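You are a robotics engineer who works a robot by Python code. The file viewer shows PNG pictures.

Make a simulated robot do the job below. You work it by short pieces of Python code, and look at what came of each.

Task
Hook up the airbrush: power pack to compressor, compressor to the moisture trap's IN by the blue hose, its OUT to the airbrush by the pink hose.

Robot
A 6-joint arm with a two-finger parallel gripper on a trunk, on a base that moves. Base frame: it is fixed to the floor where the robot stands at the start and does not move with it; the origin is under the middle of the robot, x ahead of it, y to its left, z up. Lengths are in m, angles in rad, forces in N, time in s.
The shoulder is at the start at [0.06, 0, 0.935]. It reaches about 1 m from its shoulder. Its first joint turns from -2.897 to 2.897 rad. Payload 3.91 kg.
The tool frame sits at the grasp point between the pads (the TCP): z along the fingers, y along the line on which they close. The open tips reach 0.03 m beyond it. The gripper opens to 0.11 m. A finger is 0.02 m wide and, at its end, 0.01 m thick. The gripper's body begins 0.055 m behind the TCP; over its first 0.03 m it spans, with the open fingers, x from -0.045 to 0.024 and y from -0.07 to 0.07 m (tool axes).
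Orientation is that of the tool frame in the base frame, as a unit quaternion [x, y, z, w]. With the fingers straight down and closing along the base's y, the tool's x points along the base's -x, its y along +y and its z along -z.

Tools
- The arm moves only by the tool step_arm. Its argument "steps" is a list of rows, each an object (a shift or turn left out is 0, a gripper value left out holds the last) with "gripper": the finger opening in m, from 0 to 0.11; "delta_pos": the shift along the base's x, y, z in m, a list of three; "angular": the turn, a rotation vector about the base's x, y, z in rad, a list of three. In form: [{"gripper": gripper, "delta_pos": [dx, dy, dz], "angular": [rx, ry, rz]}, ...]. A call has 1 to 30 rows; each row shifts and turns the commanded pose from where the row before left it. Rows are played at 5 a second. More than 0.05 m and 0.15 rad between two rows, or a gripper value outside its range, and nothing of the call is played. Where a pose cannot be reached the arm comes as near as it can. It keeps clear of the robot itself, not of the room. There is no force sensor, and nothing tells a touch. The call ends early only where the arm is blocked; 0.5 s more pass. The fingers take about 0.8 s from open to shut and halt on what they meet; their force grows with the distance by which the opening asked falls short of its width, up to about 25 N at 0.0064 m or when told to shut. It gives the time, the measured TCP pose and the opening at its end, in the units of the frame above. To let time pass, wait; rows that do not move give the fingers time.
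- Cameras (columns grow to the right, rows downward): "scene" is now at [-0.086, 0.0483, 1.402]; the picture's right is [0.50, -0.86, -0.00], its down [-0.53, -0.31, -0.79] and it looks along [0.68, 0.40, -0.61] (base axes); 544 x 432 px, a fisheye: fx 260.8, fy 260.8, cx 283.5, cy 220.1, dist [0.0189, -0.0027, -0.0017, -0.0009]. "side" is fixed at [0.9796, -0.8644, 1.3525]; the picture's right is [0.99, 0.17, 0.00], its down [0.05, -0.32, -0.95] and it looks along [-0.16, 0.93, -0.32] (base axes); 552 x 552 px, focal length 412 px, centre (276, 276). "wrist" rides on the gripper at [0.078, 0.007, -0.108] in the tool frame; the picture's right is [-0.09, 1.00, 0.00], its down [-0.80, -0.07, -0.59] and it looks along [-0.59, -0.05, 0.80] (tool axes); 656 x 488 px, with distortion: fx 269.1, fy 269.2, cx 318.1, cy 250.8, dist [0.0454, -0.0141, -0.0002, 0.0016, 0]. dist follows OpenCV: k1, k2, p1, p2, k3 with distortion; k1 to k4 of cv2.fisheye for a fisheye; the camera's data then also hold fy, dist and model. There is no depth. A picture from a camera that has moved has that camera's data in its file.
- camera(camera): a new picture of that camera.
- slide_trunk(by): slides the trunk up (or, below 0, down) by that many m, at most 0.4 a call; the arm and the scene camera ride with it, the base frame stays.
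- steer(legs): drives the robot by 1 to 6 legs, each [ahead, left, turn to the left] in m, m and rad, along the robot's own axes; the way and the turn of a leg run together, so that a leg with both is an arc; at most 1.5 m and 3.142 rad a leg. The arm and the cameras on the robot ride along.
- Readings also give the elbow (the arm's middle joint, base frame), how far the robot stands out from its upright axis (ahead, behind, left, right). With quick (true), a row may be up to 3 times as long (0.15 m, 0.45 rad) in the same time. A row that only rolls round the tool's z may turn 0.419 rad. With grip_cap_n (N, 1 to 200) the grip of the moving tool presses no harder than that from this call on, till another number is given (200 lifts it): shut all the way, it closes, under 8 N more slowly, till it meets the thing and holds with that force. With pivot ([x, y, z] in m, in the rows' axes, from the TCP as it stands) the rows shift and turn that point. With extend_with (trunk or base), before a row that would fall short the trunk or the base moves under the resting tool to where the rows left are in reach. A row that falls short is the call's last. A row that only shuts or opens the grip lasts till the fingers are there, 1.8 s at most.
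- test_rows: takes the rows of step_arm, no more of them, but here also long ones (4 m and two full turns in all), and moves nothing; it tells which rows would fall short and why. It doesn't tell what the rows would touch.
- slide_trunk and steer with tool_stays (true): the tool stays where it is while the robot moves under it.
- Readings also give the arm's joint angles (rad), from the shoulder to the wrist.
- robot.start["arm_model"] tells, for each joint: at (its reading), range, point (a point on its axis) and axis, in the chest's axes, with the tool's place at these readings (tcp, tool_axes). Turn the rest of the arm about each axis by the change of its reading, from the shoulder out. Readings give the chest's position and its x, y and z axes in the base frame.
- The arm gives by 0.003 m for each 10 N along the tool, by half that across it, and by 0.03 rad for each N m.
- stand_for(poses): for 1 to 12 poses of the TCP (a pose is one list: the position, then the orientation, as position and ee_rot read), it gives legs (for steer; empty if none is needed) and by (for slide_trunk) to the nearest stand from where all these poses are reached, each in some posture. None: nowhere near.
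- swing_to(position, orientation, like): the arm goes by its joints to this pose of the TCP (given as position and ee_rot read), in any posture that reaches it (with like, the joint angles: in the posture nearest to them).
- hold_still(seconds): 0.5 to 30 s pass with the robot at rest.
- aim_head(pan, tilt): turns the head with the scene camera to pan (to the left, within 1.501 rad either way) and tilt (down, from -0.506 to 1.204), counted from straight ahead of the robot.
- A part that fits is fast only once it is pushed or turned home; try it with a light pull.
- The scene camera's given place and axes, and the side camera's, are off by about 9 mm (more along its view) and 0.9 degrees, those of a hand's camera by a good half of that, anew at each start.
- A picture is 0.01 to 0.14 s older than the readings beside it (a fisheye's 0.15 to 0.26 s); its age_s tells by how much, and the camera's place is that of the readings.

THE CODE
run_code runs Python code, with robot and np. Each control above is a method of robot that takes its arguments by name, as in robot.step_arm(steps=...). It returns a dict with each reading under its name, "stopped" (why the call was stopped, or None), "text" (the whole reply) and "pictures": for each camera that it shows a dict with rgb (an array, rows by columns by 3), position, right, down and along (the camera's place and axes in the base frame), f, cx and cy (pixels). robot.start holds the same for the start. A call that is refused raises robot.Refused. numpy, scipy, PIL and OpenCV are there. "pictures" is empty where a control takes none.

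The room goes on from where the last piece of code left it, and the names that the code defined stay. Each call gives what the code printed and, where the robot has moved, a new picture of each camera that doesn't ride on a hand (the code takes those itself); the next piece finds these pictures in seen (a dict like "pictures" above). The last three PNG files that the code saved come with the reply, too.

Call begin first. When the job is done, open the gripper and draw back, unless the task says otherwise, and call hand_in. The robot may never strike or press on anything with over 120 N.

Request:
begin()

```text
The code runs in /workdir/runs/start0.
t: 0.0
position: [0.3997, -0.161, 1.0875]
ee_rot: [0.0, 1.0, 0.0, 0.001]
width: 0.1101
joint angles: [0.267, 0.145, 0.0, 1.492, 0.0, 1.503, -0.267]
elbow: [0.071, -0.0031, 1.3673]
trunk travel left (down, up): [-0.35, 0.19]
robot x, y, heading: [-0.0008, -0.0001, -0.0]
stands out: [0.455, 0.28, 0.28, 0.28]
chest position: [0.0006, -0.0003, 0.9346]
chest axes: [[1.0, 0.0, -0.0003], [0.0, 1.0, 0.0003], [0.0003, -0.0003, 1.0]]
head pan, tilt: [0.529, 0.656]
at 0 s; pictures: scene, side
```

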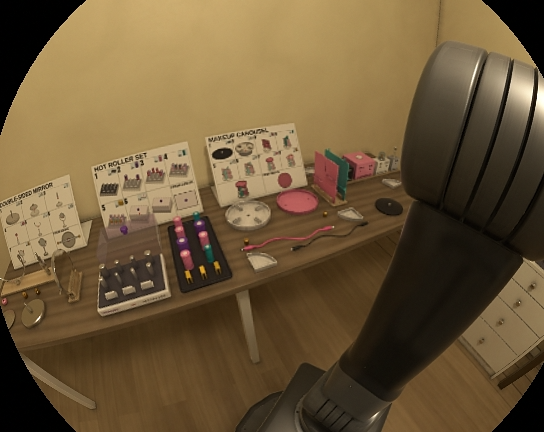

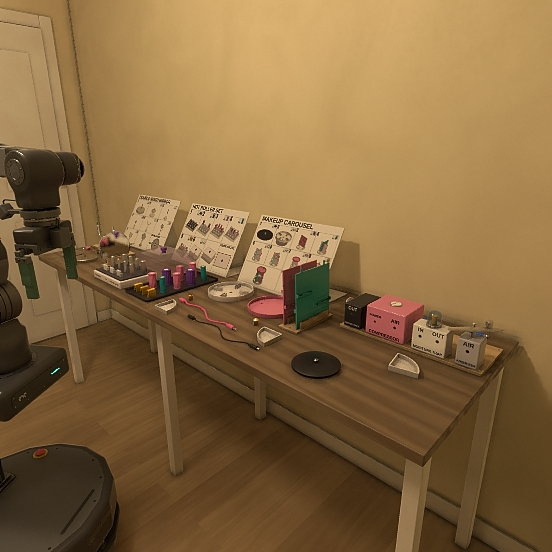

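```python
from PIL import Image
import cv2
print({k:v for k,v in robot.start.items() if k not in ('pictures','text')})
for k,p in robot.start['pictures'].items():
    print(k,{a:b for a,b in p.items() if a!='rgb'})
def crop(p,box,s,name):
    im=Image.fromarray(p['rgb']).crop(box); im=im.resize((int(im.width*s),int(im.height*s)),Image.LANCZOS); im.save(name)
crop(robot.start['pictures']['side'],(130,240,530,420),3.5,'a.png')
crop(robot.start['pictures']['scene'],(180,120,430,290),5,'b.png')
w=robot.camera(camera='wrist')
print(w['text'])
Image.fromarray(w['pictures']['wrist']['rgb']).save('c.png')
```

```text
{'stopped': None, 't': 0.0, 'position': [0.3997, -0.161, 1.0875], 'ee_rot': [0.0, 1.0, 0.0, 0.001], 'width': 0.1101, 'joint angles': [0.267, 0.145, 0.0, 1.492, 0.0, 1.503, -0.267], 'elbow': [0.071, -0.0031, 1.3673], 'trunk travel left (down, up)': [-0.35, 0.19], 'robot x, y, heading': [-0.0008, -0.0001, -0.0], 'stands out': [0.455, 0.28, 0.28, 0.28], 'chest position': [0.0006, -0.0003, 0.9346], 'chest axes': [[1.0, 0.0, -0.0003], [0.0, 1.0, 0.0003], [0.0003, -0.0003, 1.0]], 'head pan, tilt': [0.529, 0.656], 'arm_model': {'at': [0.26756, 0.14539, 0.0, 1.49313, 0.0, 1.5029, -0.26773], 'range': [[-2.86234, 2.86234], [-1.46608, 2.05949], [0.0, 0.0], [0.03491, 2.6529], [-2.86234, 2.86234], [-2.00713, 2.00713], [-3.00197, 3.00197]], 'point': [[0.0598, 0.0002, -0.1799], [0.0597, 0.0003, 0.0001], [0.0777, -0.0046, 0.1278], [0.072, -0.003, 0.4328], [0.1796, -0.0325, 0.3752], [0.3979, -0.1598, 0.3587], [0.3979, -0.1599, 0.2887]], 'axis': [[0.0003, -0.0003, -1.0], [0.2643, 0.9644, -0.0002], [0.0, 0.0, 0.0], [0.2643, 0.9644, -0.0002], [0.9622, -0.2637, -0.0674], [0.2643, 0.9644, -0.0002], [0.0004, -0.0003, -1.0]], 'slides': [False, False, False, False, False, False, False], 'tcp':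 [0.398, -0.1599, 0.1537], 'tool_axes': [[-1.0, -0.0003, -0.0004], [-0.0003, 1.0, -0.0003], [0.0004, -0.0003, -1.0]]}}
scene {'position': array([-0.086 ,  0.0483,  1.402 ]), 'right': array([ 5.038e-01, -8.638e-01, -4.000e-04]), 'down': array([-0.5278, -0.3075, -0.7918]), 'along': array([ 0.6838,  0.3991, -0.6108]), 'f': 260.8, 'cx': 283.5, 'cy': 220.1, 'fy': 260.8, 'dist': array([ 0.0189, -0.0027, -0.0017, -0.0009]), 'model': 'fisheye', 'age_s': 0.214}
wrist {'position': array([ 0.3206, -0.1544,  1.1959]), 'right': array([ 8.740e-02,  9.961e-01, -8.000e-04]), 'down': array([ 0.8018, -0.0699,  0.5936]), 'along': array([ 0.5913, -0.0524, -0.8048]), 'f': 269.1, 'cx': 318.1, 'cy': 250.8, 'fy': 269.2, 'dist': array([ 0.0454, -0.0141, -0.0002,  0.0016,  0.    ]), 'model': 'radial', 'age_s': 0.016}
side {'position': array([ 0.9796, -0.8644,  1.3525]), 'right': array([0.9858, 0.1681, 0.    ]), 'down': array([ 0.0543, -0.3185, -0.9464]), 'along': array([-0.1591,  0.9329, -0.3231]), 'f': 411.7, 'cx': 276.0, 'cy': 276.0, 'age_s': 0.019}
taken
at 0 s; pictures: a.png, b.png, c.png
```

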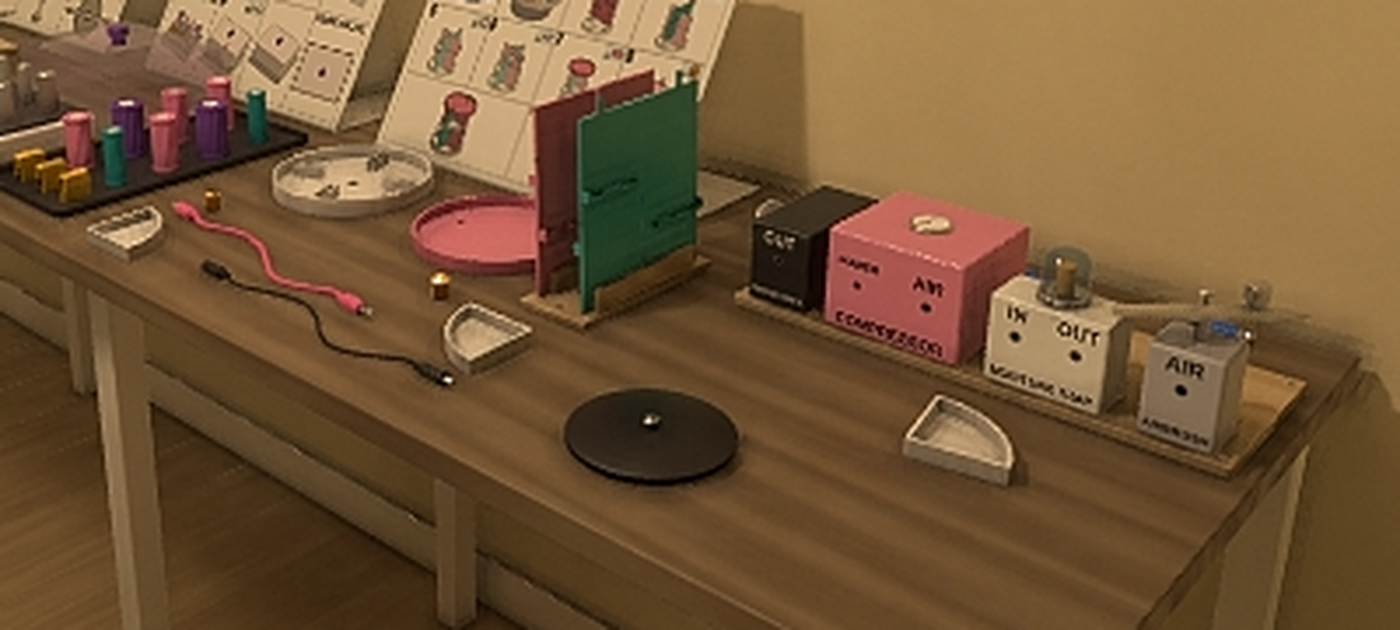

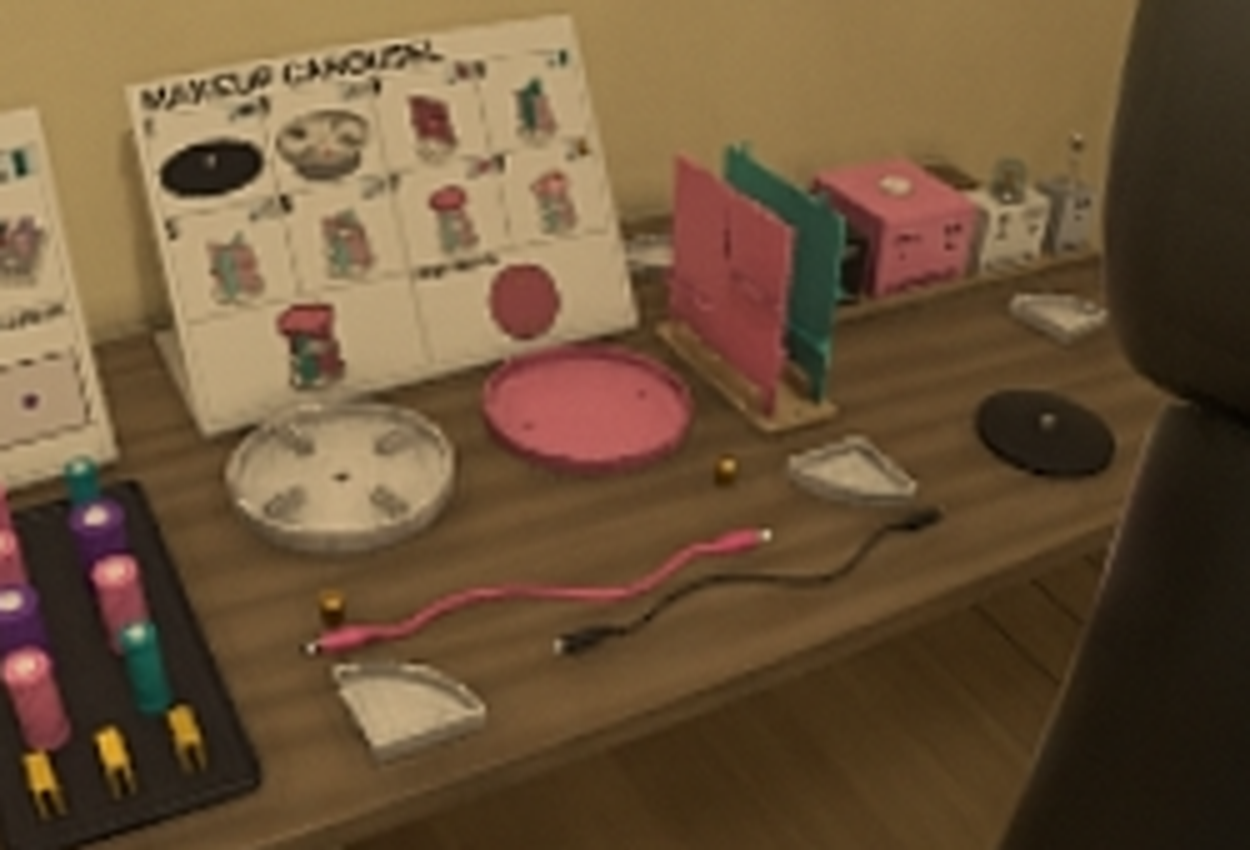

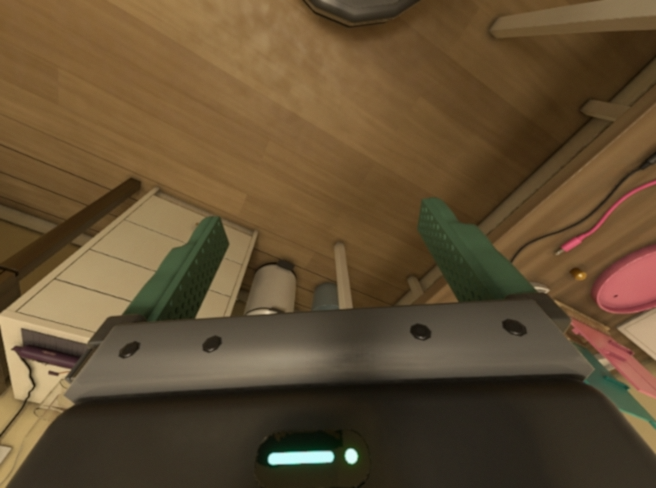

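```python
from scipy.spatial.transform import Rotation as Rot
def camR(p): return np.array([p['right'],p['down'],p['along']]).T
def Kof(p): return np.array([[p['f'],0,p['cx']],[0,p.get('fy',p['f']),p['cy']],[0,0,1.]])
def rays(p,uv):
    uv=np.array(uv,float).reshape(-1,1,2)
    K=Kof(p)
    m=p.get('model')
    if m=='fisheye': n=cv2.fisheye.undistortPoints(uv,K,np.array(p['dist'],float))
    elif m=='radial': n=cv2.undistortPointsIter(uv,K,np.array(p['dist'],float),None,None,(3,50,1e-9))
    else: n=cv2.undistortPoints(uv,K,None)
    n=n.reshape(-1,2); d=np.c_[n,np.ones(len(n))]@camR(p).T
    return d/np.linalg.norm(d,axis=1,keepdims=True)
def proj(p,X):
    X=np.array(X,float).reshape(-1,3); c=(X-p['position'])@camR(p)
    K=Kof(p); m=p.get('model')
    if m=='fisheye': uv,_=cv2.fisheye.projectPoints(c.reshape(-1,1,3),np.zeros(3),np.zeros(3),K,np.array(p['dist'],float))
    else: uv,_=cv2.projectPoints(c.reshape(-1,1,3),np.zeros(3),np.zeros(3),K,np.array(p['dist'],float) if m=='radial' else None)
    return uv.reshape(-1,2)
def onz(p,uv,z):
    d=rays(p,uv); t=(z-p['position'][2])/d[:,2]; return p['position']+d*t[:,None]
def tri(obs):
    A=np.zeros((3,3)); b=np.zeros(3)
    for p,uv in obs:
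        d=rays(p,uv)[0]; M=np.eye(3)-np.outer(d,d); A+=M; b+=M@p['position']
    X=np.linalg.solve(A,b)
    return X,[np.round(proj(p,X)[0]-np.array(uv),1) for p,uv in obs]
np.set_printoptions(precision=4,suppress=True,linewidth=160)
S0=robot.start['pictures']['scene']; D0=robot.start['pictures']['side']
a=lambda x,y:(130+x/3.5,240+y/3.5); b=lambda x,y:(180+x/5,120+y/5)
for n,pa,pb in [('blackdisk',a(651,421),b(1047,420)),('gold',a(440,285),b(726,468)),('gold2',a(212,200),b(331,605)),('pinkR',a(367,312),b(766,537)),('gauge',a(930,224),b(893,184)),('blkL',a(208,267),b(570,643))]:
    print(n,tri([(D0,pa),(S0,pb)]))
```

```text
blackdisk (array([0.9245, 0.0991, 0.7932]), [array([ 0.7, -1.3]), array([0.2, 0.9])])
gold (array([0.7138, 0.3214, 0.7883]), [array([ 0.9, -1.6]), array([0.3, 1.4])])
gold2 (array([0.4266, 0.4974, 0.7849]), [array([ 1. , -1.5]), array([0.4, 1.9])])
pinkR (array([0.6587, 0.2644, 0.782 ]), [array([ 0.7, -1.1]), array([0.2, 1. ])])
gauge (array([1.1429, 0.3219, 0.8783]), [array([ 0.5, -1.4]), array([0.1, 0.9])])
blkL (array([0.4827, 0.3374, 0.7812]), [array([ 1. , -1.4]), array([0.4, 1.6])])
at 0 s; pictures: none, as the robot has not moved
```

```python
ZT=0.772
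for n,uv in [('front corner',(421,458)),('back corner',(519,343)),('front edge',(160,321)),('front edge far',(47,262)),('board FR',a(1232,470)),('board FL',a(737,297)),('board BR',a(1305,383)),('tray',a(960,460)),('leg',(413,465))]:
    print(n,onz(D0,uv,ZT))
for n,uv in [('edge',(238,288)),('edge',(400,223)),('edge',(20,347))]:
    print(n,onz(S0,uv,ZT))
print('legs floor',onz(S0,(254,362),0),onz(D0,(176,472),0),onz(D0,(464,545),0))
print('drawers',onz(S0,(497,378),0),onz(S0,(458,335),0))
r=robot.aim_head(pan=-0.6,tilt=0.6); print(r['text'])
```

```text
front corner [[ 1.1457 -0.1979  0.772 ]]
back corner [[1.5047 0.3283 0.772 ]]
front edge [[0.3931 0.2934 0.772 ]]
front edge far [[-0.4357  0.8322  0.772 ]]
board FR [[1.3466 0.1305 0.772 ]]
board FL [[0.9822 0.3641 0.772 ]]
board BR [[1.4443 0.2788 0.772 ]]
tray [[1.1515 0.111  0.772 ]]
leg [[ 1.1282 -0.2187  0.772 ]]
edge [[0.2592 0.4094 0.772 ]]
edge [[0.8461 0.0314 0.772 ]]
edge [[-0.4158  0.8679  0.772 ]]
legs floor [[0.3026 0.4627 0.    ]] [[0.3281 0.43   0.    ]] [[1.4487 0.2871 0.    ]]
drawers [[ 0.7719 -0.969   0.    ]] [[ 1.0006 -0.624   0.    ]]
t: 1.8
position: [0.3997, -0.161, 1.0875]
ee_rot: [0.0, 1.0, 0.0, 0.001]
width: 0.1101
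joint angles: [0.267, 0.145, 0.0, 1.494, 0.0, 1.503, -0.267]
elbow: [0.071, -0.0031, 1.3673]
trunk travel left (down, up): [-0.35, 0.19]
robot x, y, heading: [-0.0008, -0.0001, -0.0]
stands out: [0.455, 0.28, 0.28, 0.28]
chest position: [0.0006, -0.0003, 0.9346]
chest axes: [[1.0, 0.0, -0.0003], [0.0, 1.0, 0.0003], [0.0003, -0.0003, 1.0]]
head pan, tilt: [-0.6, 0.6]
at 2 s; pictures: scene, side
```

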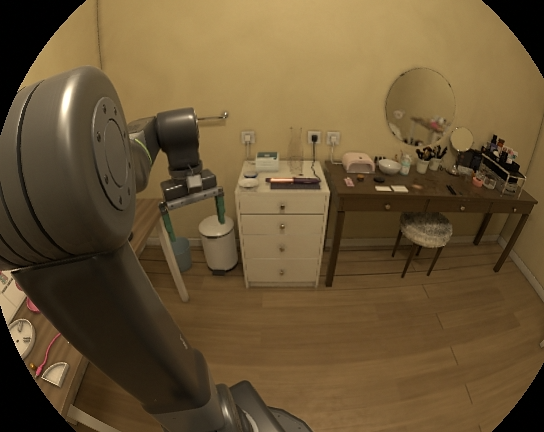

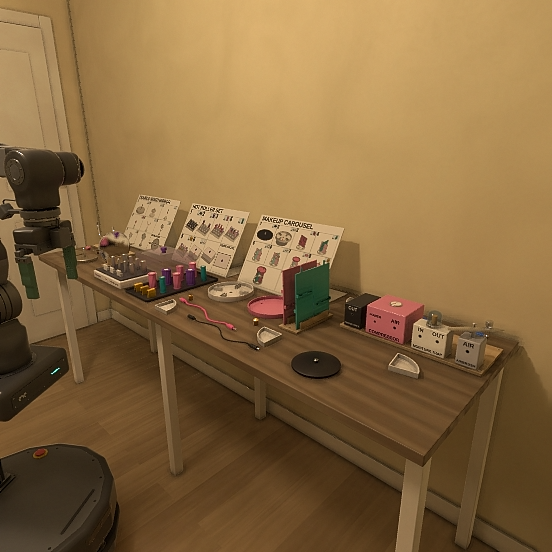

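```python
TH=0.993
U=np.array([np.sin(TH),-np.cos(TH),0]); V=np.array([np.cos(TH),np.sin(TH),0]); Z=np.array([0,0,1.])
T=np.array([U,V,Z]).T   # table->base
def tb(p): return np.array(p,float)@T.T
def bt(p): return np.array(p,float)@T
r=robot.slide_trunk(by=0.15); print(r['text'])
g=tb([0.62,0.02,0]); print(g)
r=robot.steer(legs=[[g[0],g[1],0],[0,0,TH]]); print(r['text'])
r=robot.aim_head(pan=0.0,tilt=0.75)
```

```text
t: 4.1
position: [0.399, -0.1623, 1.2372]
ee_rot: [0.0, 1.0, 0.0, 0.001]
width: 0.1101
joint angles: [0.269, 0.147, 0.0, 1.494, 0.0, 1.501, -0.269]
elbow: [0.0721, -0.0057, 1.5151]
trunk travel left (down, up): [-0.5, 0.04]
robot x, y, heading: [-0.0008, -0.0001, -0.0]
stands out: [0.456, 0.28, 0.28, 0.28]
chest position: [0.0005, 0.0004, 1.0846]
chest axes: [[1.0, 0.0, -0.0003], [0.0, 1.0, 0.0003], [0.0003, -0.0003, 1.0]]
head pan, tilt: [-0.6, 0.6]
[ 0.5303 -0.3219  0.    ]
t: 10.1
position: [0.8884, -0.0697, 1.2378]
ee_rot: [-0.485, 0.875, 0.001, 0.0]
width: 0.1101
joint angles: [0.267, 0.147, 0.0, 1.492, 0.0, 1.503, -0.267]
elbow: [0.5803, -0.2625, 1.5174]
trunk travel left (down, up): [-0.5, 0.04]
robot x, y, heading: [0.5366, -0.3234, 1.017]
stands out: [0.455, 0.28, 0.28, 0.28]
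chest position: [0.5409, -0.3231, 1.0841]
chest axes: [[0.5309, 0.8474, -0.0003], [-0.8474, 0.5309, 0.0003], [0.0004, 0.0001, 1.0]]
head pan, tilt: [-0.6, 0.6]
at 11 s; pictures: scene, side
```

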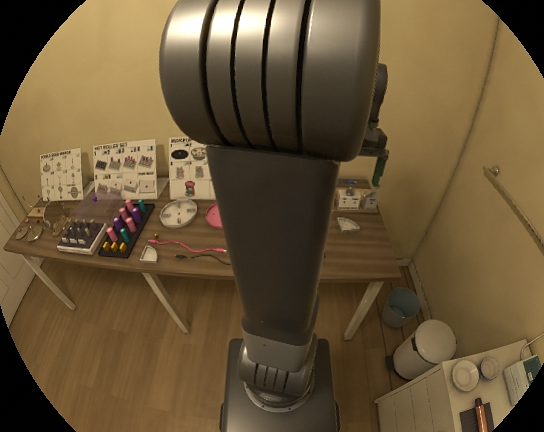

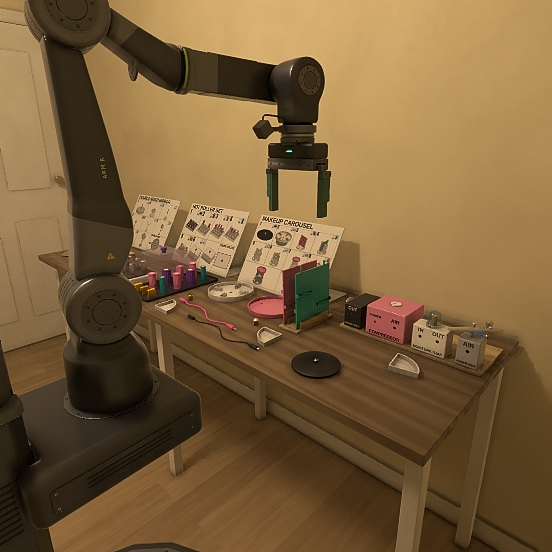

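```python
import pickle
last={'r':r}
def upd(r):
    if 'position' in r: last['r']=r
    return r
def pose():
    r=last['r']; return np.array(r['position'],float),Rot.from_quat(r['ee_rot'])
R0=Rot.from_matrix(np.array([-V,-U,-Z]).T)
print(np.linalg.det(np.array([-V,-U,-Z])))
def ori(yaw=0,pitch=0,roll=0):
    # yaw (deg, ccw) of the tool's -x from V; pitch>0: fingers lean along that heading
    return Rot.from_rotvec(Z*np.radians(yaw))*Rot.from_rotvec(V*np.radians(roll))*Rot.from_rotvec(U*np.radians(pitch))*R0
def mkrows(p0,q0,p1,q1,step=0.03,astep=0.1,grip=None):
    d=p1-p0; rv=(q1*q0.inv()).as_rotvec()
    n=int(max(1,np.ceil(np.linalg.norm(d)/step),np.ceil(np.linalg.norm(rv)/astep)))
    rows=[{'delta_pos':(d/n).tolist(),'angular':(rv/n).tolist()} for i in range(n)]
    if grip is not None:
        for x in rows: x['gripper']=grip
    return rows
def state():
    p,q=pose(); m=T.T@q.as_matrix()
    r=last['r']
    print('t',r['t'],'uvz',bt(p),'w',r['width'],'-x',-m[:,0],'z',m[:,2],'J',r['joint angles'],'stop',r['stopped'])
def play(rows,**kw):
    for i in range(0,len(rows),30):
        r=upd(robot.step_arm(steps=rows[i:i+30],**kw))
        if r['stopped']: print('STOPPED',r['stopped']); return r
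    return r
def go(uvz=None,q=None,step=0.03,astep=0.1,grip=None,quiet=False,**kw):
    p0,q0=pose(); p1=p0 if uvz is None else tb(uvz); q1=q0 if q is None else q
    r=play(mkrows(p0,q0,p1,q1,step,astep,grip),**kw)
    if not quiet: state()
    return r
shots={}
def snap(name,cam='wrist',save=True,s=1.5):
    r=robot.camera(camera=cam); p=dict(r['pictures'][cam]); 
    pp,qq=pose(); p['tcp']=pp; p['q']=qq; p['w']=last['r']['width']
    shots[name]=p
    if save:
        im=Image.fromarray(p['rgb']); im=im.resize((int(im.width*s),int(im.height*s)),Image.LANCZOS); im.save(name+'.png')
    return p
state()
p0,q0=pose()
print(robot.test_rows(steps=mkrows(p0,q0,tb([0.82,0.78,1.12]),ori(0,-20),1,3))['text'])
```

```text
0.9999999999999999
t 11.5 uvz [0.7827 0.4267 1.2378] w 0.1101 -x [-0.0175  0.9998 -0.0018] z [-0.0009 -0.0018 -1.    ] J [0.267, 0.147, 0.0, 1.492, 0.0, 1.503, -0.269] stop None
would fall short: row 1 (row 1: joint 5 at its end (1 is at the shoulder); short by 0.056 m and 0.052 rad; no clear posture reaches the last pose from here; it does with the base 0.1 m ahead and 0.0 to the left; it does with the tool turned by [0.436, -0.279, 0.0] rad about the base axes; with extend_with the robot looks for a place from which the rows are in reach)
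at 11 s; pictures: scene, side
```

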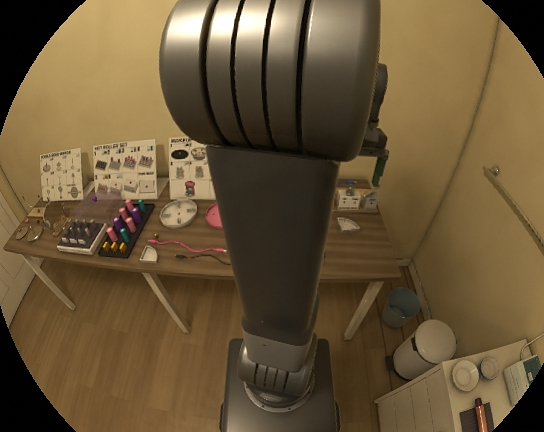

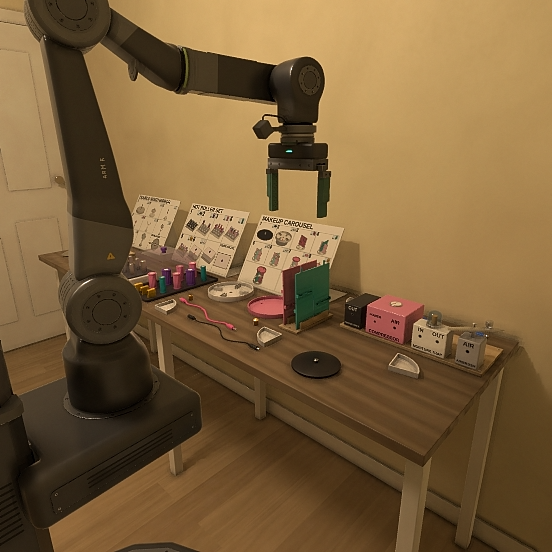

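```python
def basepose():
    x,y,h=last['r']['robot x, y, heading']; return bt([x,y,0])[:2],h-TH
def drive(u,v,dh=0,**kw):
    x,y,h=last['r']['robot x, y, heading']; g=tb([u,v,0]); d=g[:2]-np.array([x,y])
    a=d[0]*np.cos(h)+d[1]*np.sin(h); l=-d[0]*np.sin(h)+d[1]*np.cos(h)
    r=upd(robot.steer(legs=[[a,l,TH+dh-h]],**kw)); print('base',basepose(),r['stopped'],r['stands out']); return r
drive(0.74,0.13)
go([0.84,0.74,1.12],ori(0,-5))
snap('w1')
go([0.84,0.80,1.05],ori(0,-10))
snap('w2')
```

```text
base (array([0.7471, 0.1294]), -0.007000000000000006) None [0.456, 0.28, 0.28, 0.28]
t 15.5 uvz [0.84   0.7414 1.1205] w 0.1101 -x [-0.0025  0.9965 -0.0839] z [-0.0044 -0.0839 -0.9965] J [0.044, 0.672, 0.0, 1.114, 0.0, 1.44, -0.052] stop None
t 17.5 uvz [0.8397 0.8002 1.0513] w 0.1101 -x [-0.0031  0.9843 -0.1766] z [ 0.0043 -0.1766 -0.9843] J [0.035, 0.906, 0.0, 0.911, -0.012, 1.501, -0.04] stop None
at 18 s; pictures: scene, side, w1.png, w2.png
```

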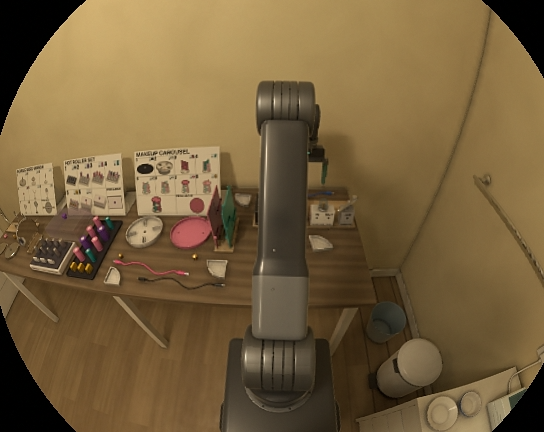

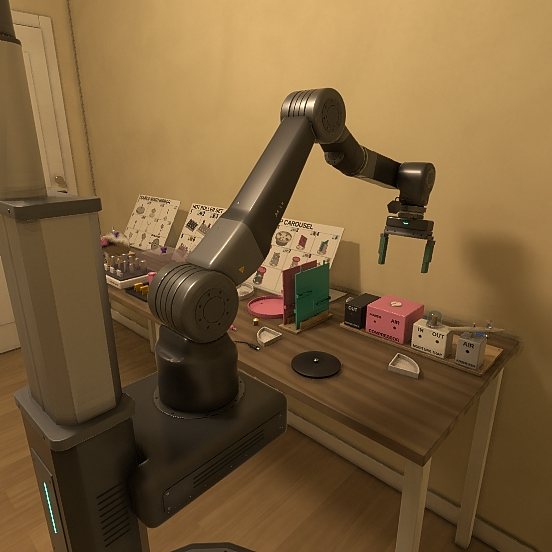

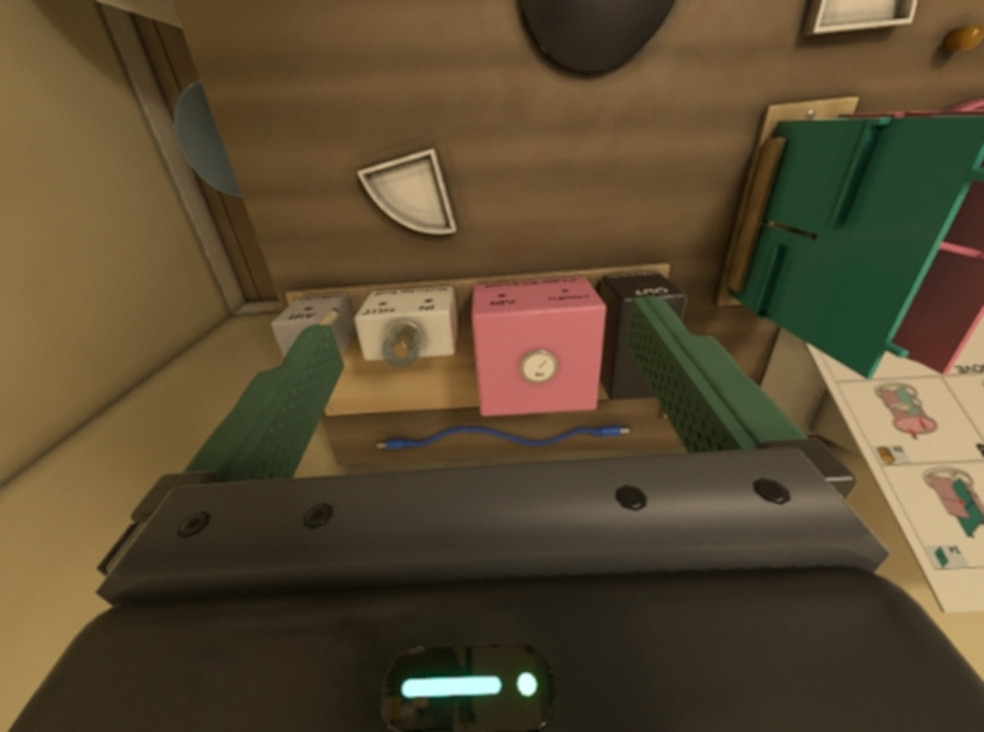

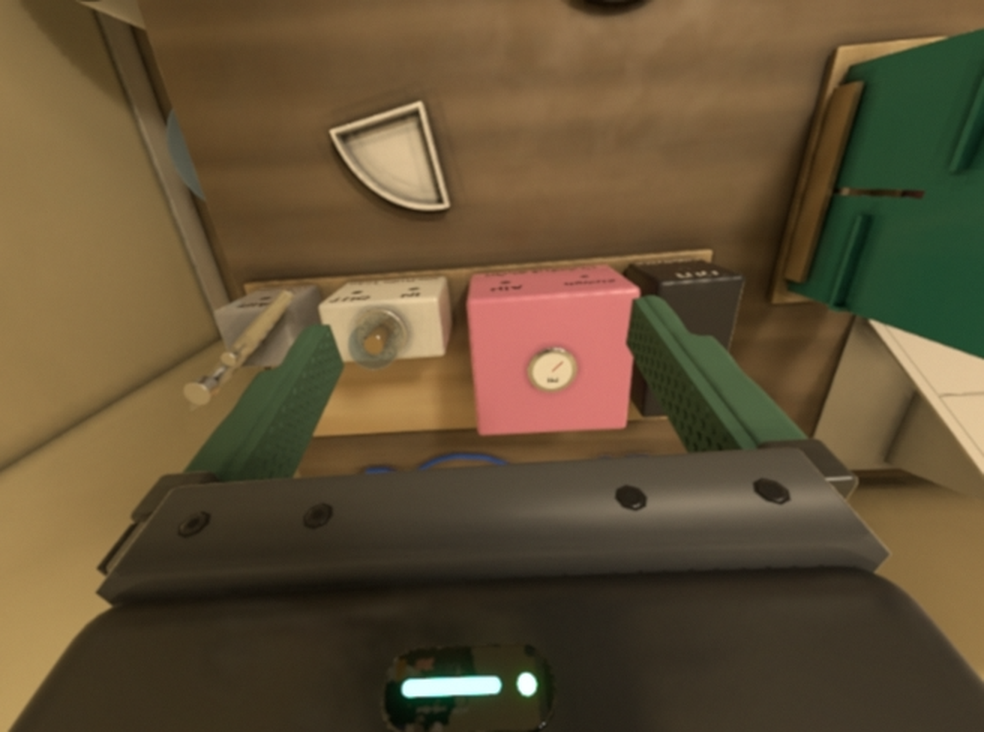

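```python
def snap(name,cam='wrist',save=True,s=1.5):
    r=robot.camera(camera=cam); p=dict(r['pictures'][cam]); 
    pp,qq=pose(); p['tcp']=pp; p['q']=qq; p['w']=last['r']['width']; p['base']=last['r']['robot x, y, heading']
    shots[name]=p
    if save:
        im=Image.fromarray(p['rgb']); im=im.resize((int(im.width*s),int(im.height*s)),Image.LANCZOS)
        if cam=='wrist': im=im.rotate(180)
        im.save(name+'.png')
    return p
for n,uv in [('pp',(645,291)),('pw',(565,291)),('air',(502,296)),('in',(428,300)),('out',(383,304)),('ab',(308,309))]:
    print(n,bt(onz(shots['w1'],np.array(uv)/1.5,0.82)))
for n,uv in [('blueR',(378,446)),('blueL',(629,431)),('wall',(500,462))]:
    print(n,bt(onz(shots['w1'],np.array(uv)/1.5,0.777)))
go([0.84,0.72,1.0],ori(0,10))
go([0.74,0.76,0.89],ori(0,20)); snap('s1')
go([0.86,0.76,0.89],ori(0,20)); snap('s2')
go([0.97,0.76,0.89],ori(0,20)); snap('s3')
```

```text
pp [[0.6702 0.8374 0.82  ]]
pw [[0.7542 0.8299 0.82  ]]
air [[0.8214 0.8296 0.82  ]]
in [[0.9017 0.8274 0.82  ]]
out [[0.9513 0.828  0.82  ]]
ab [[1.0342 0.8272 0.82  ]]
blueR [[1.0172 1.0642 0.777 ]]
blueL [[0.6488 1.0651 0.777 ]]
wall [[0.8375 1.1112 0.777 ]]
t 18.8 uvz [0.8392 0.7183 0.9987] w 0.1101 -x [0.0058 0.9839 0.1784] z [-0.0026  0.1784 -0.984 ] J [0.049, 0.672, 0.0, 1.515, 0.017, 0.777, -0.061] stop None
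t 20.5 uvz [0.7402 0.7629 0.8906] w 0.1101 -x [0.0006 0.9425 0.3341] z [ 0.0041  0.3341 -0.9425] J [-0.15, 0.897, 0.0, 1.578, -0.159, 0.33, 0.286] stop None
t 21.7 uvz [0.8595 0.7602 0.8908] w 0.1101 -x [-0.0025  0.9388  0.3445] z [ 0.0003  0.3445 -0.9388] J [0.089, 0.906, 0.0, 1.513, 0.087, 0.374, -0.173] stop None
t 22.8 uvz [0.9691 0.758  0.8883] w 0.1101 -x [-0.0039  0.94    0.3411] z [-0.0019  0.3411 -0.94  ] J [0.3, 0.949, 0.0, 1.379, 0.222, 0.487, -0.487] stop None
at 23 s; pictures: scene, side, s1.png, s2.png, s3.png
```

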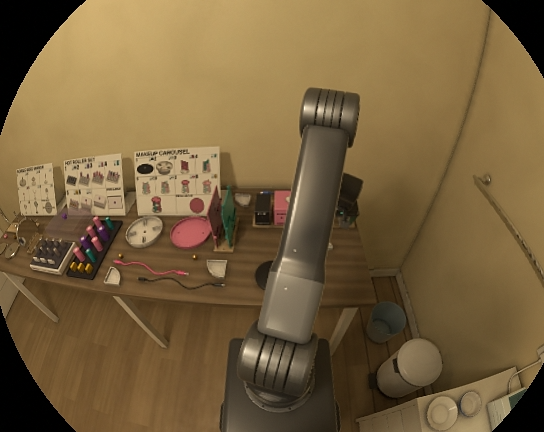

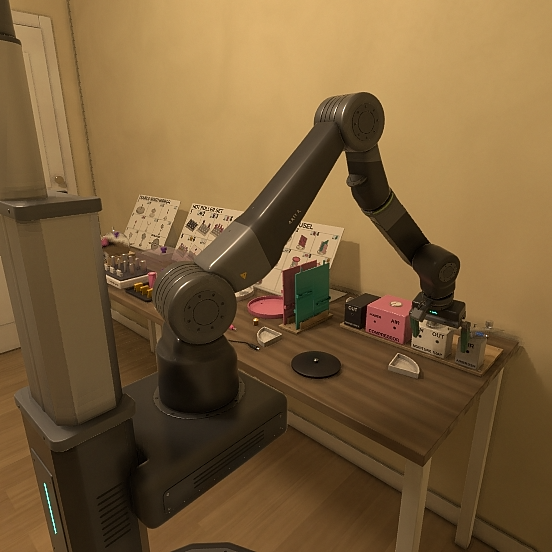

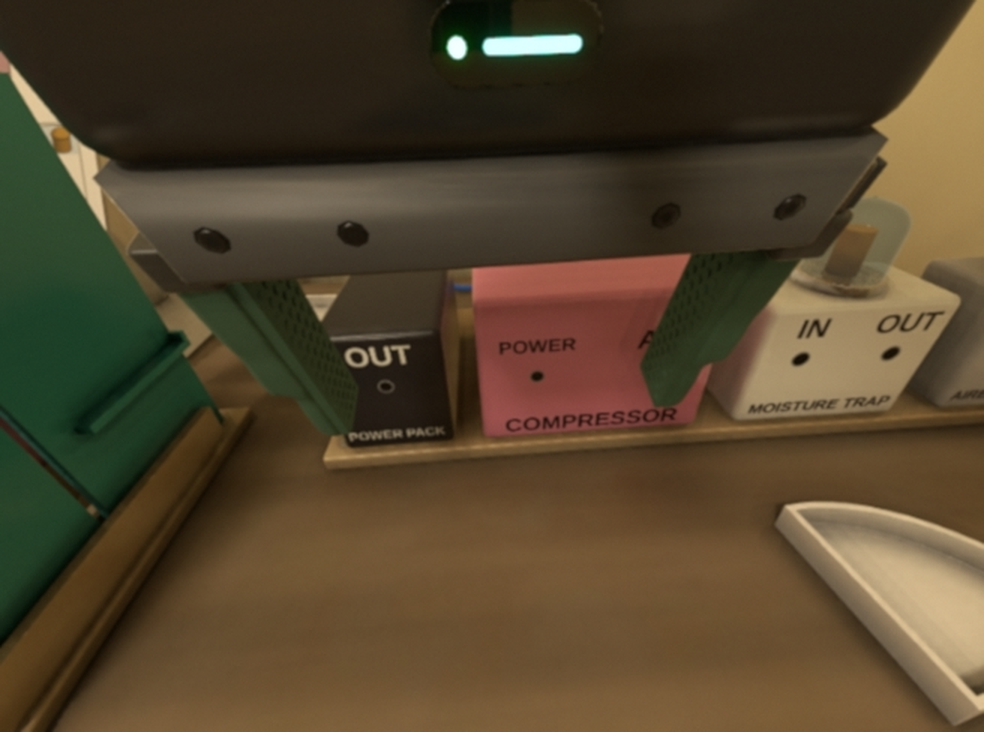

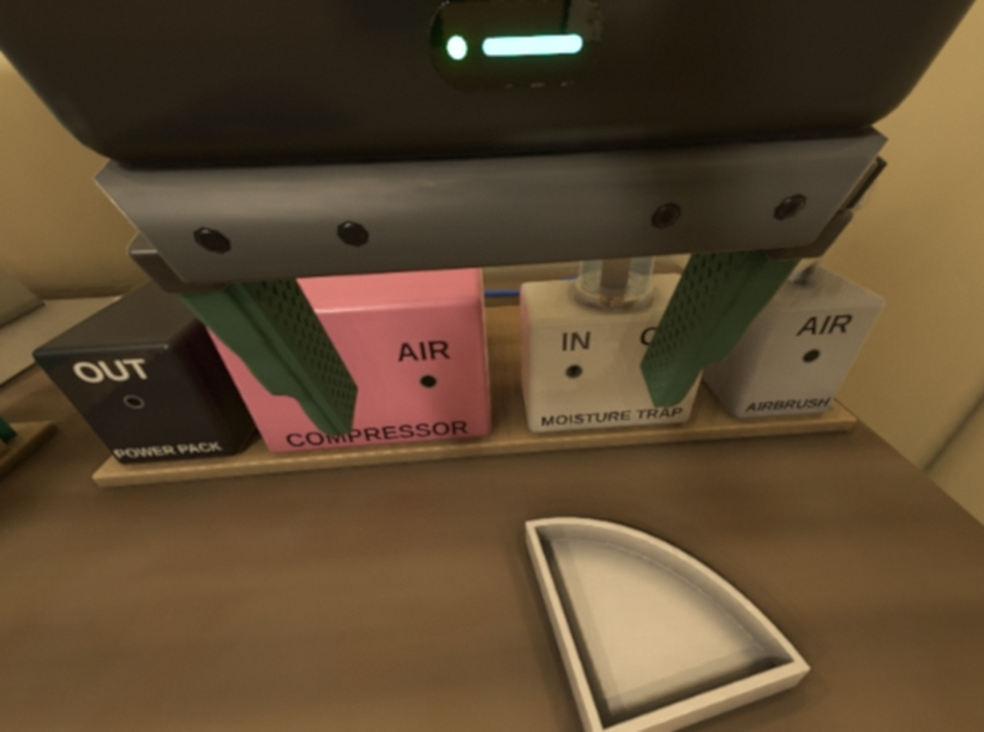

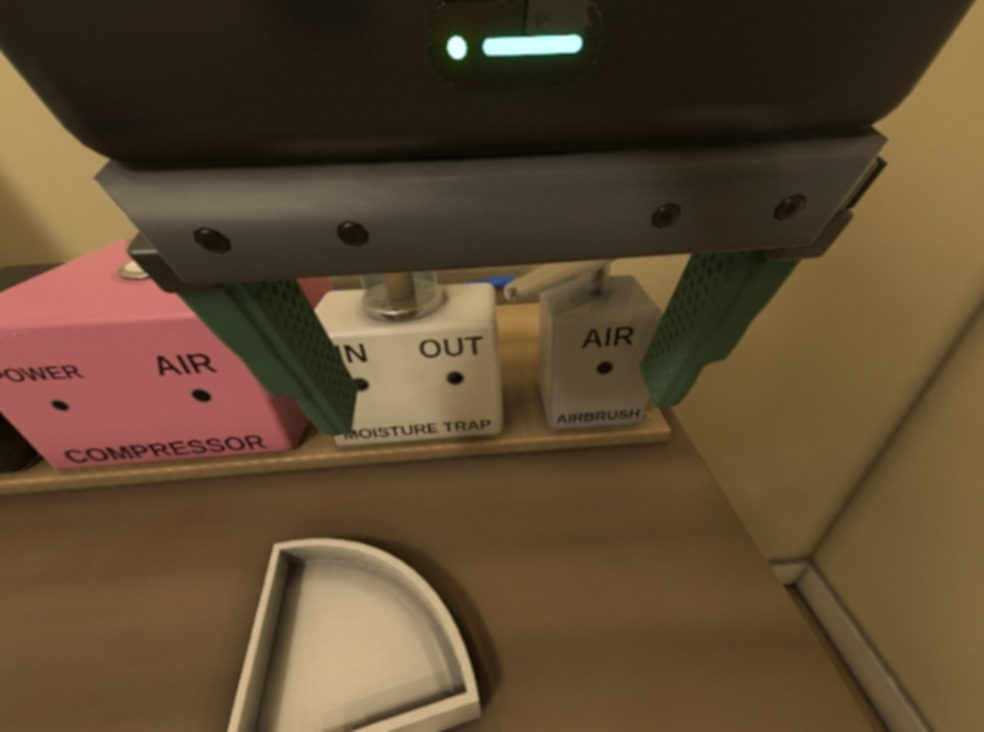

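```python
views=[([0.95,0.75,0.89],(25,20,0)),([0.90,0.75,0.89],(-25,20,0)),([0.88,0.74,0.90],(0,15,20)),([0.84,0.74,0.90],(0,15,-20)),
([0.82,0.75,0.88],(30,10,0)),([0.78,0.75,0.88],(-25,10,0)),([0.78,0.78,0.86],(0,0,0)),([0.72,0.78,0.85],(0,0,0)),([0.71,0.78,0.84],(0,15,0)),([0.80,0.70,0.86],(0,15,0)),([0.86,0.78,0.85],(0,5,0)),([0.93,0.78,0.85],(0,0,0)),([1.0,0.78,0.85],(0,10,0))]
for i,(p,o) in enumerate(views):
    go(p,ori(*o),quiet=True); upd(robot.hold_still(seconds=0.5)); state()
    s=snap('c%d'%i,save=False)
    print('  cam in tool',s['q'].inv().apply(s['position']-s['tcp']),s['q'].inv().apply(s['along']),s['q'].inv().apply(s['right']))
def sheet(names,fn,cols=4,s=0.6):
    ims=[Image.fromarray(shots[n]['rgb']).rotate(180) for n in names]
    w,h=int(ims[0].width*s),int(ims[0].height*s)
    S=Image.new('RGB',(w*cols,h*((len(ims)+cols-1)//cols)))
    for i,im in enumerate(ims): S.paste(im.resize((w,h),Image.LANCZOS),((i%cols)*w,(i//cols)*h))
    S.save(fn)
sheet(['c%d'%i for i in range(len(views))],'sh.png')
```

```text
t 24.7 uvz [0.9505 0.7496 0.8903] w 0.1101 -x [-0.3915  0.852   0.3475] z [-0.1468  0.3149 -0.9377] J [0.326, 0.944, 0.0, 1.344, 0.417, 0.634, -1.075] stop None
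  cam in tool [ 0.0773  0.0071 -0.1081] [-0.593  -0.0513  0.8036] [-0.0865  0.9963 -0.0002]
t 27.6 uvz [0.9001 0.7504 0.8911] w 0.1101 -x [0.3971 0.8521 0.3409] z [ 0.1413  0.3103 -0.9401] J [0.117, 0.909, 0.0, 1.58, -0.321, 0.337, 0.6] stop None
  cam in tool [ 0.0785  0.0068 -0.1077] [-0.5917 -0.0552  0.8043] [-0.0883  0.9961  0.0034]
t 29.6 uvz [0.8804 0.7383 0.8988] w 0.1101 -x [0.0831 0.9647 0.2497] z [-0.3288  0.2631 -0.907 ] J [0.279, 0.918, 0.0, 1.363, 0.586, 0.775, -0.653] stop None
  cam in tool [ 0.0772  0.0056 -0.1087] [-0.5906 -0.0528  0.8052] [-0.088   0.9961  0.0006]
t 32.1 uvz [0.8388 0.7427 0.9015] w 0.1101 -x [-0.0801  0.9685  0.2357] z [ 0.3353  0.2488 -0.9086] J [-0.042, 0.894, 0.0, 1.688, -0.89, 0.459, 0.787] stop None
  cam in tool [ 0.0801  0.006  -0.1078] [-0.5945 -0.0535  0.8024] [-0.0875  0.9962  0.0017]
t 34.5 uvz [0.8186 0.7486 0.8817] w 0.1101 -x [-0.4897  0.8537  0.1775] z [-0.0903  0.1528 -0.9841] J [0.047, 0.935, 0.0, 1.421, 0.168, 0.642, -0.7] stop None
  cam in tool [ 0.0793  0.004  -0.1065] [-0.5922 -0.0519  0.8041] [-0.0892  0.9961 -0.0016]
t 37.3 uvz [0.7817 0.749  0.877 ] w 0.1101 -x [0.4118 0.8939 0.1771] z [ 0.0715  0.162  -0.9842] J [-0.091, 0.934, 0.0, 1.508, -0.164, 0.546, 0.653] stop None
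  cam in tool [ 0.0785  0.0073 -0.1081] [-0.5921 -0.0532  0.8041] [-0.0894  0.996   0.0002]
t 39.3 uvz [0.7781 0.7796 0.8608] w 0.1101 -x [ 0.0031  1.     -0.0054] z [ 0.0016 -0.0054 -1.    ] J [-0.065, 1.049, 0.0, 1.248, -0.005, 0.846, 0.066] stop None
  cam in tool [ 0.0775  0.0069 -0.1069] [-0.5928 -0.0548  0.8035] [-0.09    0.996   0.0015]
t 40.7 uvz [0.7216 0.7784 0.8456] w 0.1101 -x [-0.0059  1.      0.0043] z [ 0.0046  0.0043 -1.    ] J [-0.161, 1.068, 0.0, 1.258, -0.007, 0.812, 0.157] stop None
  cam in tool [ 0.0767  0.0067 -0.1098] [-0.5925 -0.0526  0.8038] [-0.0897  0.996  -0.0009]
t 42.3 uvz [0.7094 0.7832 0.8439] w 0.1101 -x [0.0053 0.9667 0.2557] z [-0.0007  0.2557 -0.9668] J [-0.194, 1.028, 0.0, 1.443, -0.119, 0.415, 0.297] stop None
  cam in tool [ 0.0804  0.0058 -0.1078] [-0.5933 -0.0507  0.8033] [-0.0872  0.9962 -0.0015]
t 44.3 uvz [0.7999 0.7023 0.86  ] w 0.1101 -x [-0.0059  0.9658  0.2593] z [-0.0047  0.2592 -0.9658] J [-0.03, 0.899, 0.0, 1.684, -0.005, 0.295, 0.024] stop None
  cam in tool [ 0.078   0.0063 -0.1082] [-0.5914 -0.0524  0.8047] [-0.0891  0.996  -0.0007]
t 46.0 uvz [0.8625 0.7772 0.8523] w 0.1101 -x [0.0002 0.996  0.0893] z [ 0.0029  0.0893 -0.996 ] J [0.082, 1.047, 0.0, 1.288, 0.01, 0.712, -0.091] stop None
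  cam in tool [ 0.0796  0.0067 -0.107 ] [-0.5935 -0.0517  0.8032] [-0.0897  0.996  -0.0021]
t 47.5 uvz [0.9302 0.7794 0.8481] w 0.1101 -x [ 0.0004  1.     -0.0018] z [-0.001  -0.0018 -1.    ] J [0.19, 1.108, 0.0, 1.145, 0.002, 0.888, -0.195] stop None
  cam in tool [ 0.0776  0.0081 -0.1091] [-0.5919 -0.054   0.8041] [-0.0898  0.996   0.0008]
t 49.5 uvz [0.9989 0.781  0.8488] w 0.1101 -x [0.0085 0.9855 0.1695] z [-0.0026  0.1695 -0.9855] J [0.316, 1.101, 0.0, 1.161, 0.087, 0.719, -0.375] stop None
  cam in tool [ 0.0777  0.0052 -0.108 ] [-0.5945 -0.0494  0.8025] [-0.0841  0.9965 -0.001 ]
at 50 s; pictures: scene, side, sh.png
```

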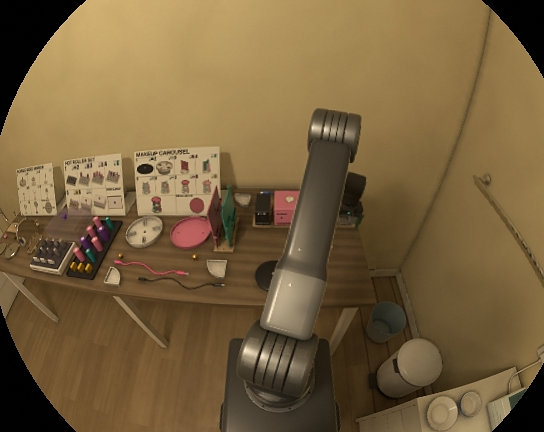

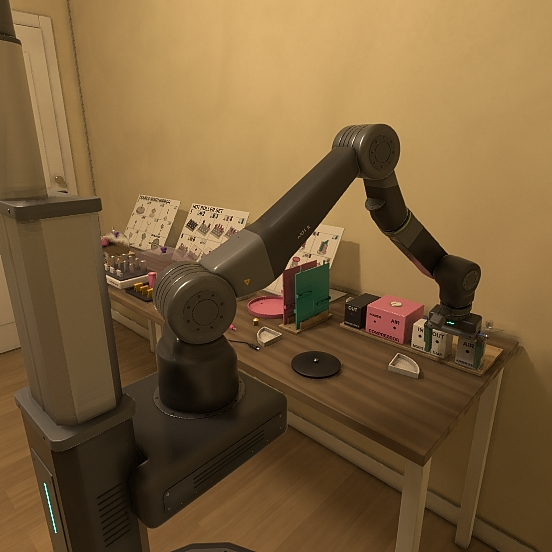

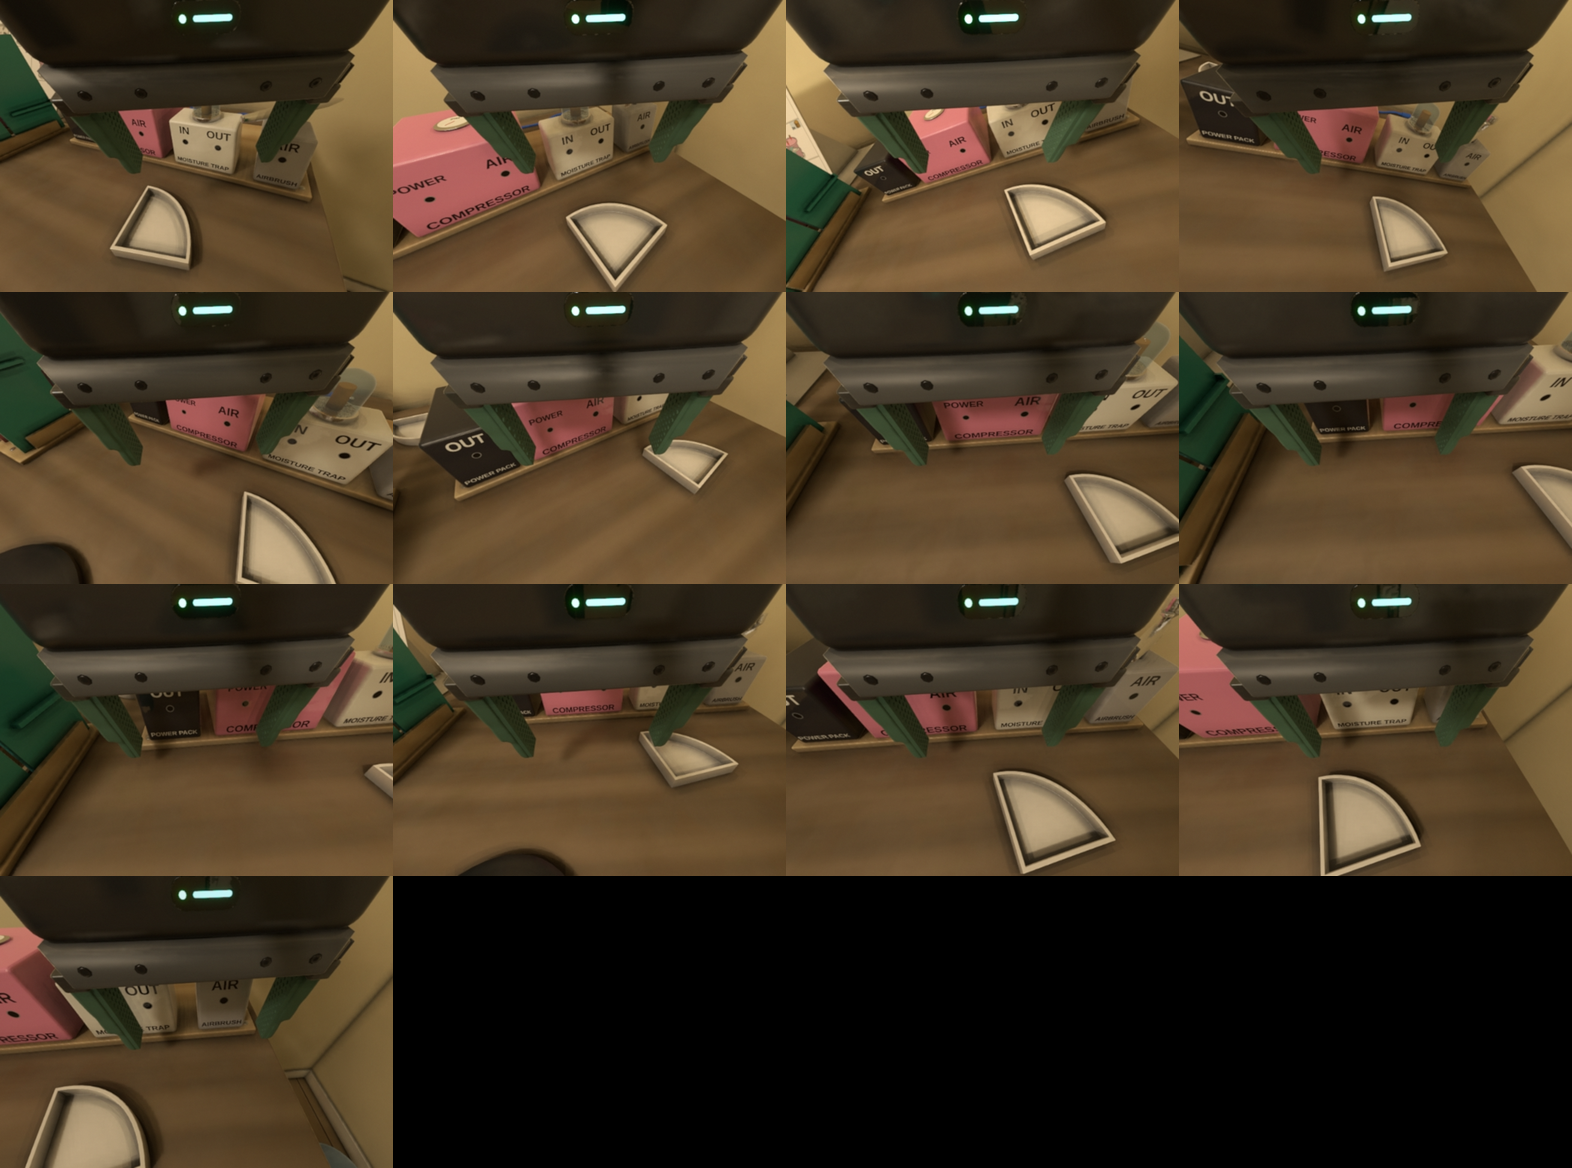

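```python
def un(x,y,s=1.5): return (655-(x+0.5)/s+0.5,487-(y+0.5)/s+0.5)   # from rotated, scaled picture to raw pixel
init={'pp':[('s1',385,386),('s2',133,402)],'pw':[('s1',537,376),('s3',60,405)],'air':[('s2',428,381),('s3',201,396)],'in':[('s1',800,359),('s2',574,371),('s3',361,384)],'out':[('s1',891,353),('s3',455,378)],'ab':[('s2',811,356),('s3',604,367)]}
SK={}
for k,l in init.items():
    X,e=tri([(shots[n],un(x,y)) for n,x,y in l]); SK[k]=X; print(k,bt(X),e)
names=['s1','s2','s3']+['c%d'%i for i in range(13)]
def patch(p,uv,h=16,s=5):
    M=np.array([[s,0,-(uv[0]-h)*s],[0,s,-(uv[1]-h)*s]],float)
    return cv2.warpAffine(p['rgb'],M,(2*h*s,2*h*s),flags=cv2.INTER_CUBIC)
rows=[]
for k in SK:
    rows.append(np.hstack([patch(shots[n],proj(shots[n],SK[k])[0],14,4) for n in names]))
Image.fromarray(np.vstack(rows)).save('a.png')
```

```text
pp [0.6791 0.8226 0.8369] [array([ 0. , -0.3]), array([0. , 0.3])]
pw [0.7583 0.8206 0.8374] [array([-0. , -0.6]), array([-0. ,  0.7])]
air [0.823  0.8194 0.8378] [array([-0. , -0.8]), array([0. , 0.8])]
in [0.8998 0.8199 0.8375] [array([-0. , -0.2]), array([-0. , -0.4]), array([0. , 0.5])]
out [0.9478 0.8184 0.8381] [array([-0.1, -0.5]), array([0. , 0.5])]
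ab [1.0261 0.8179 0.8383] [array([-0. ,  0.1]), array([ 0. , -0.1])]
at 50 s; pictures: a.png
```

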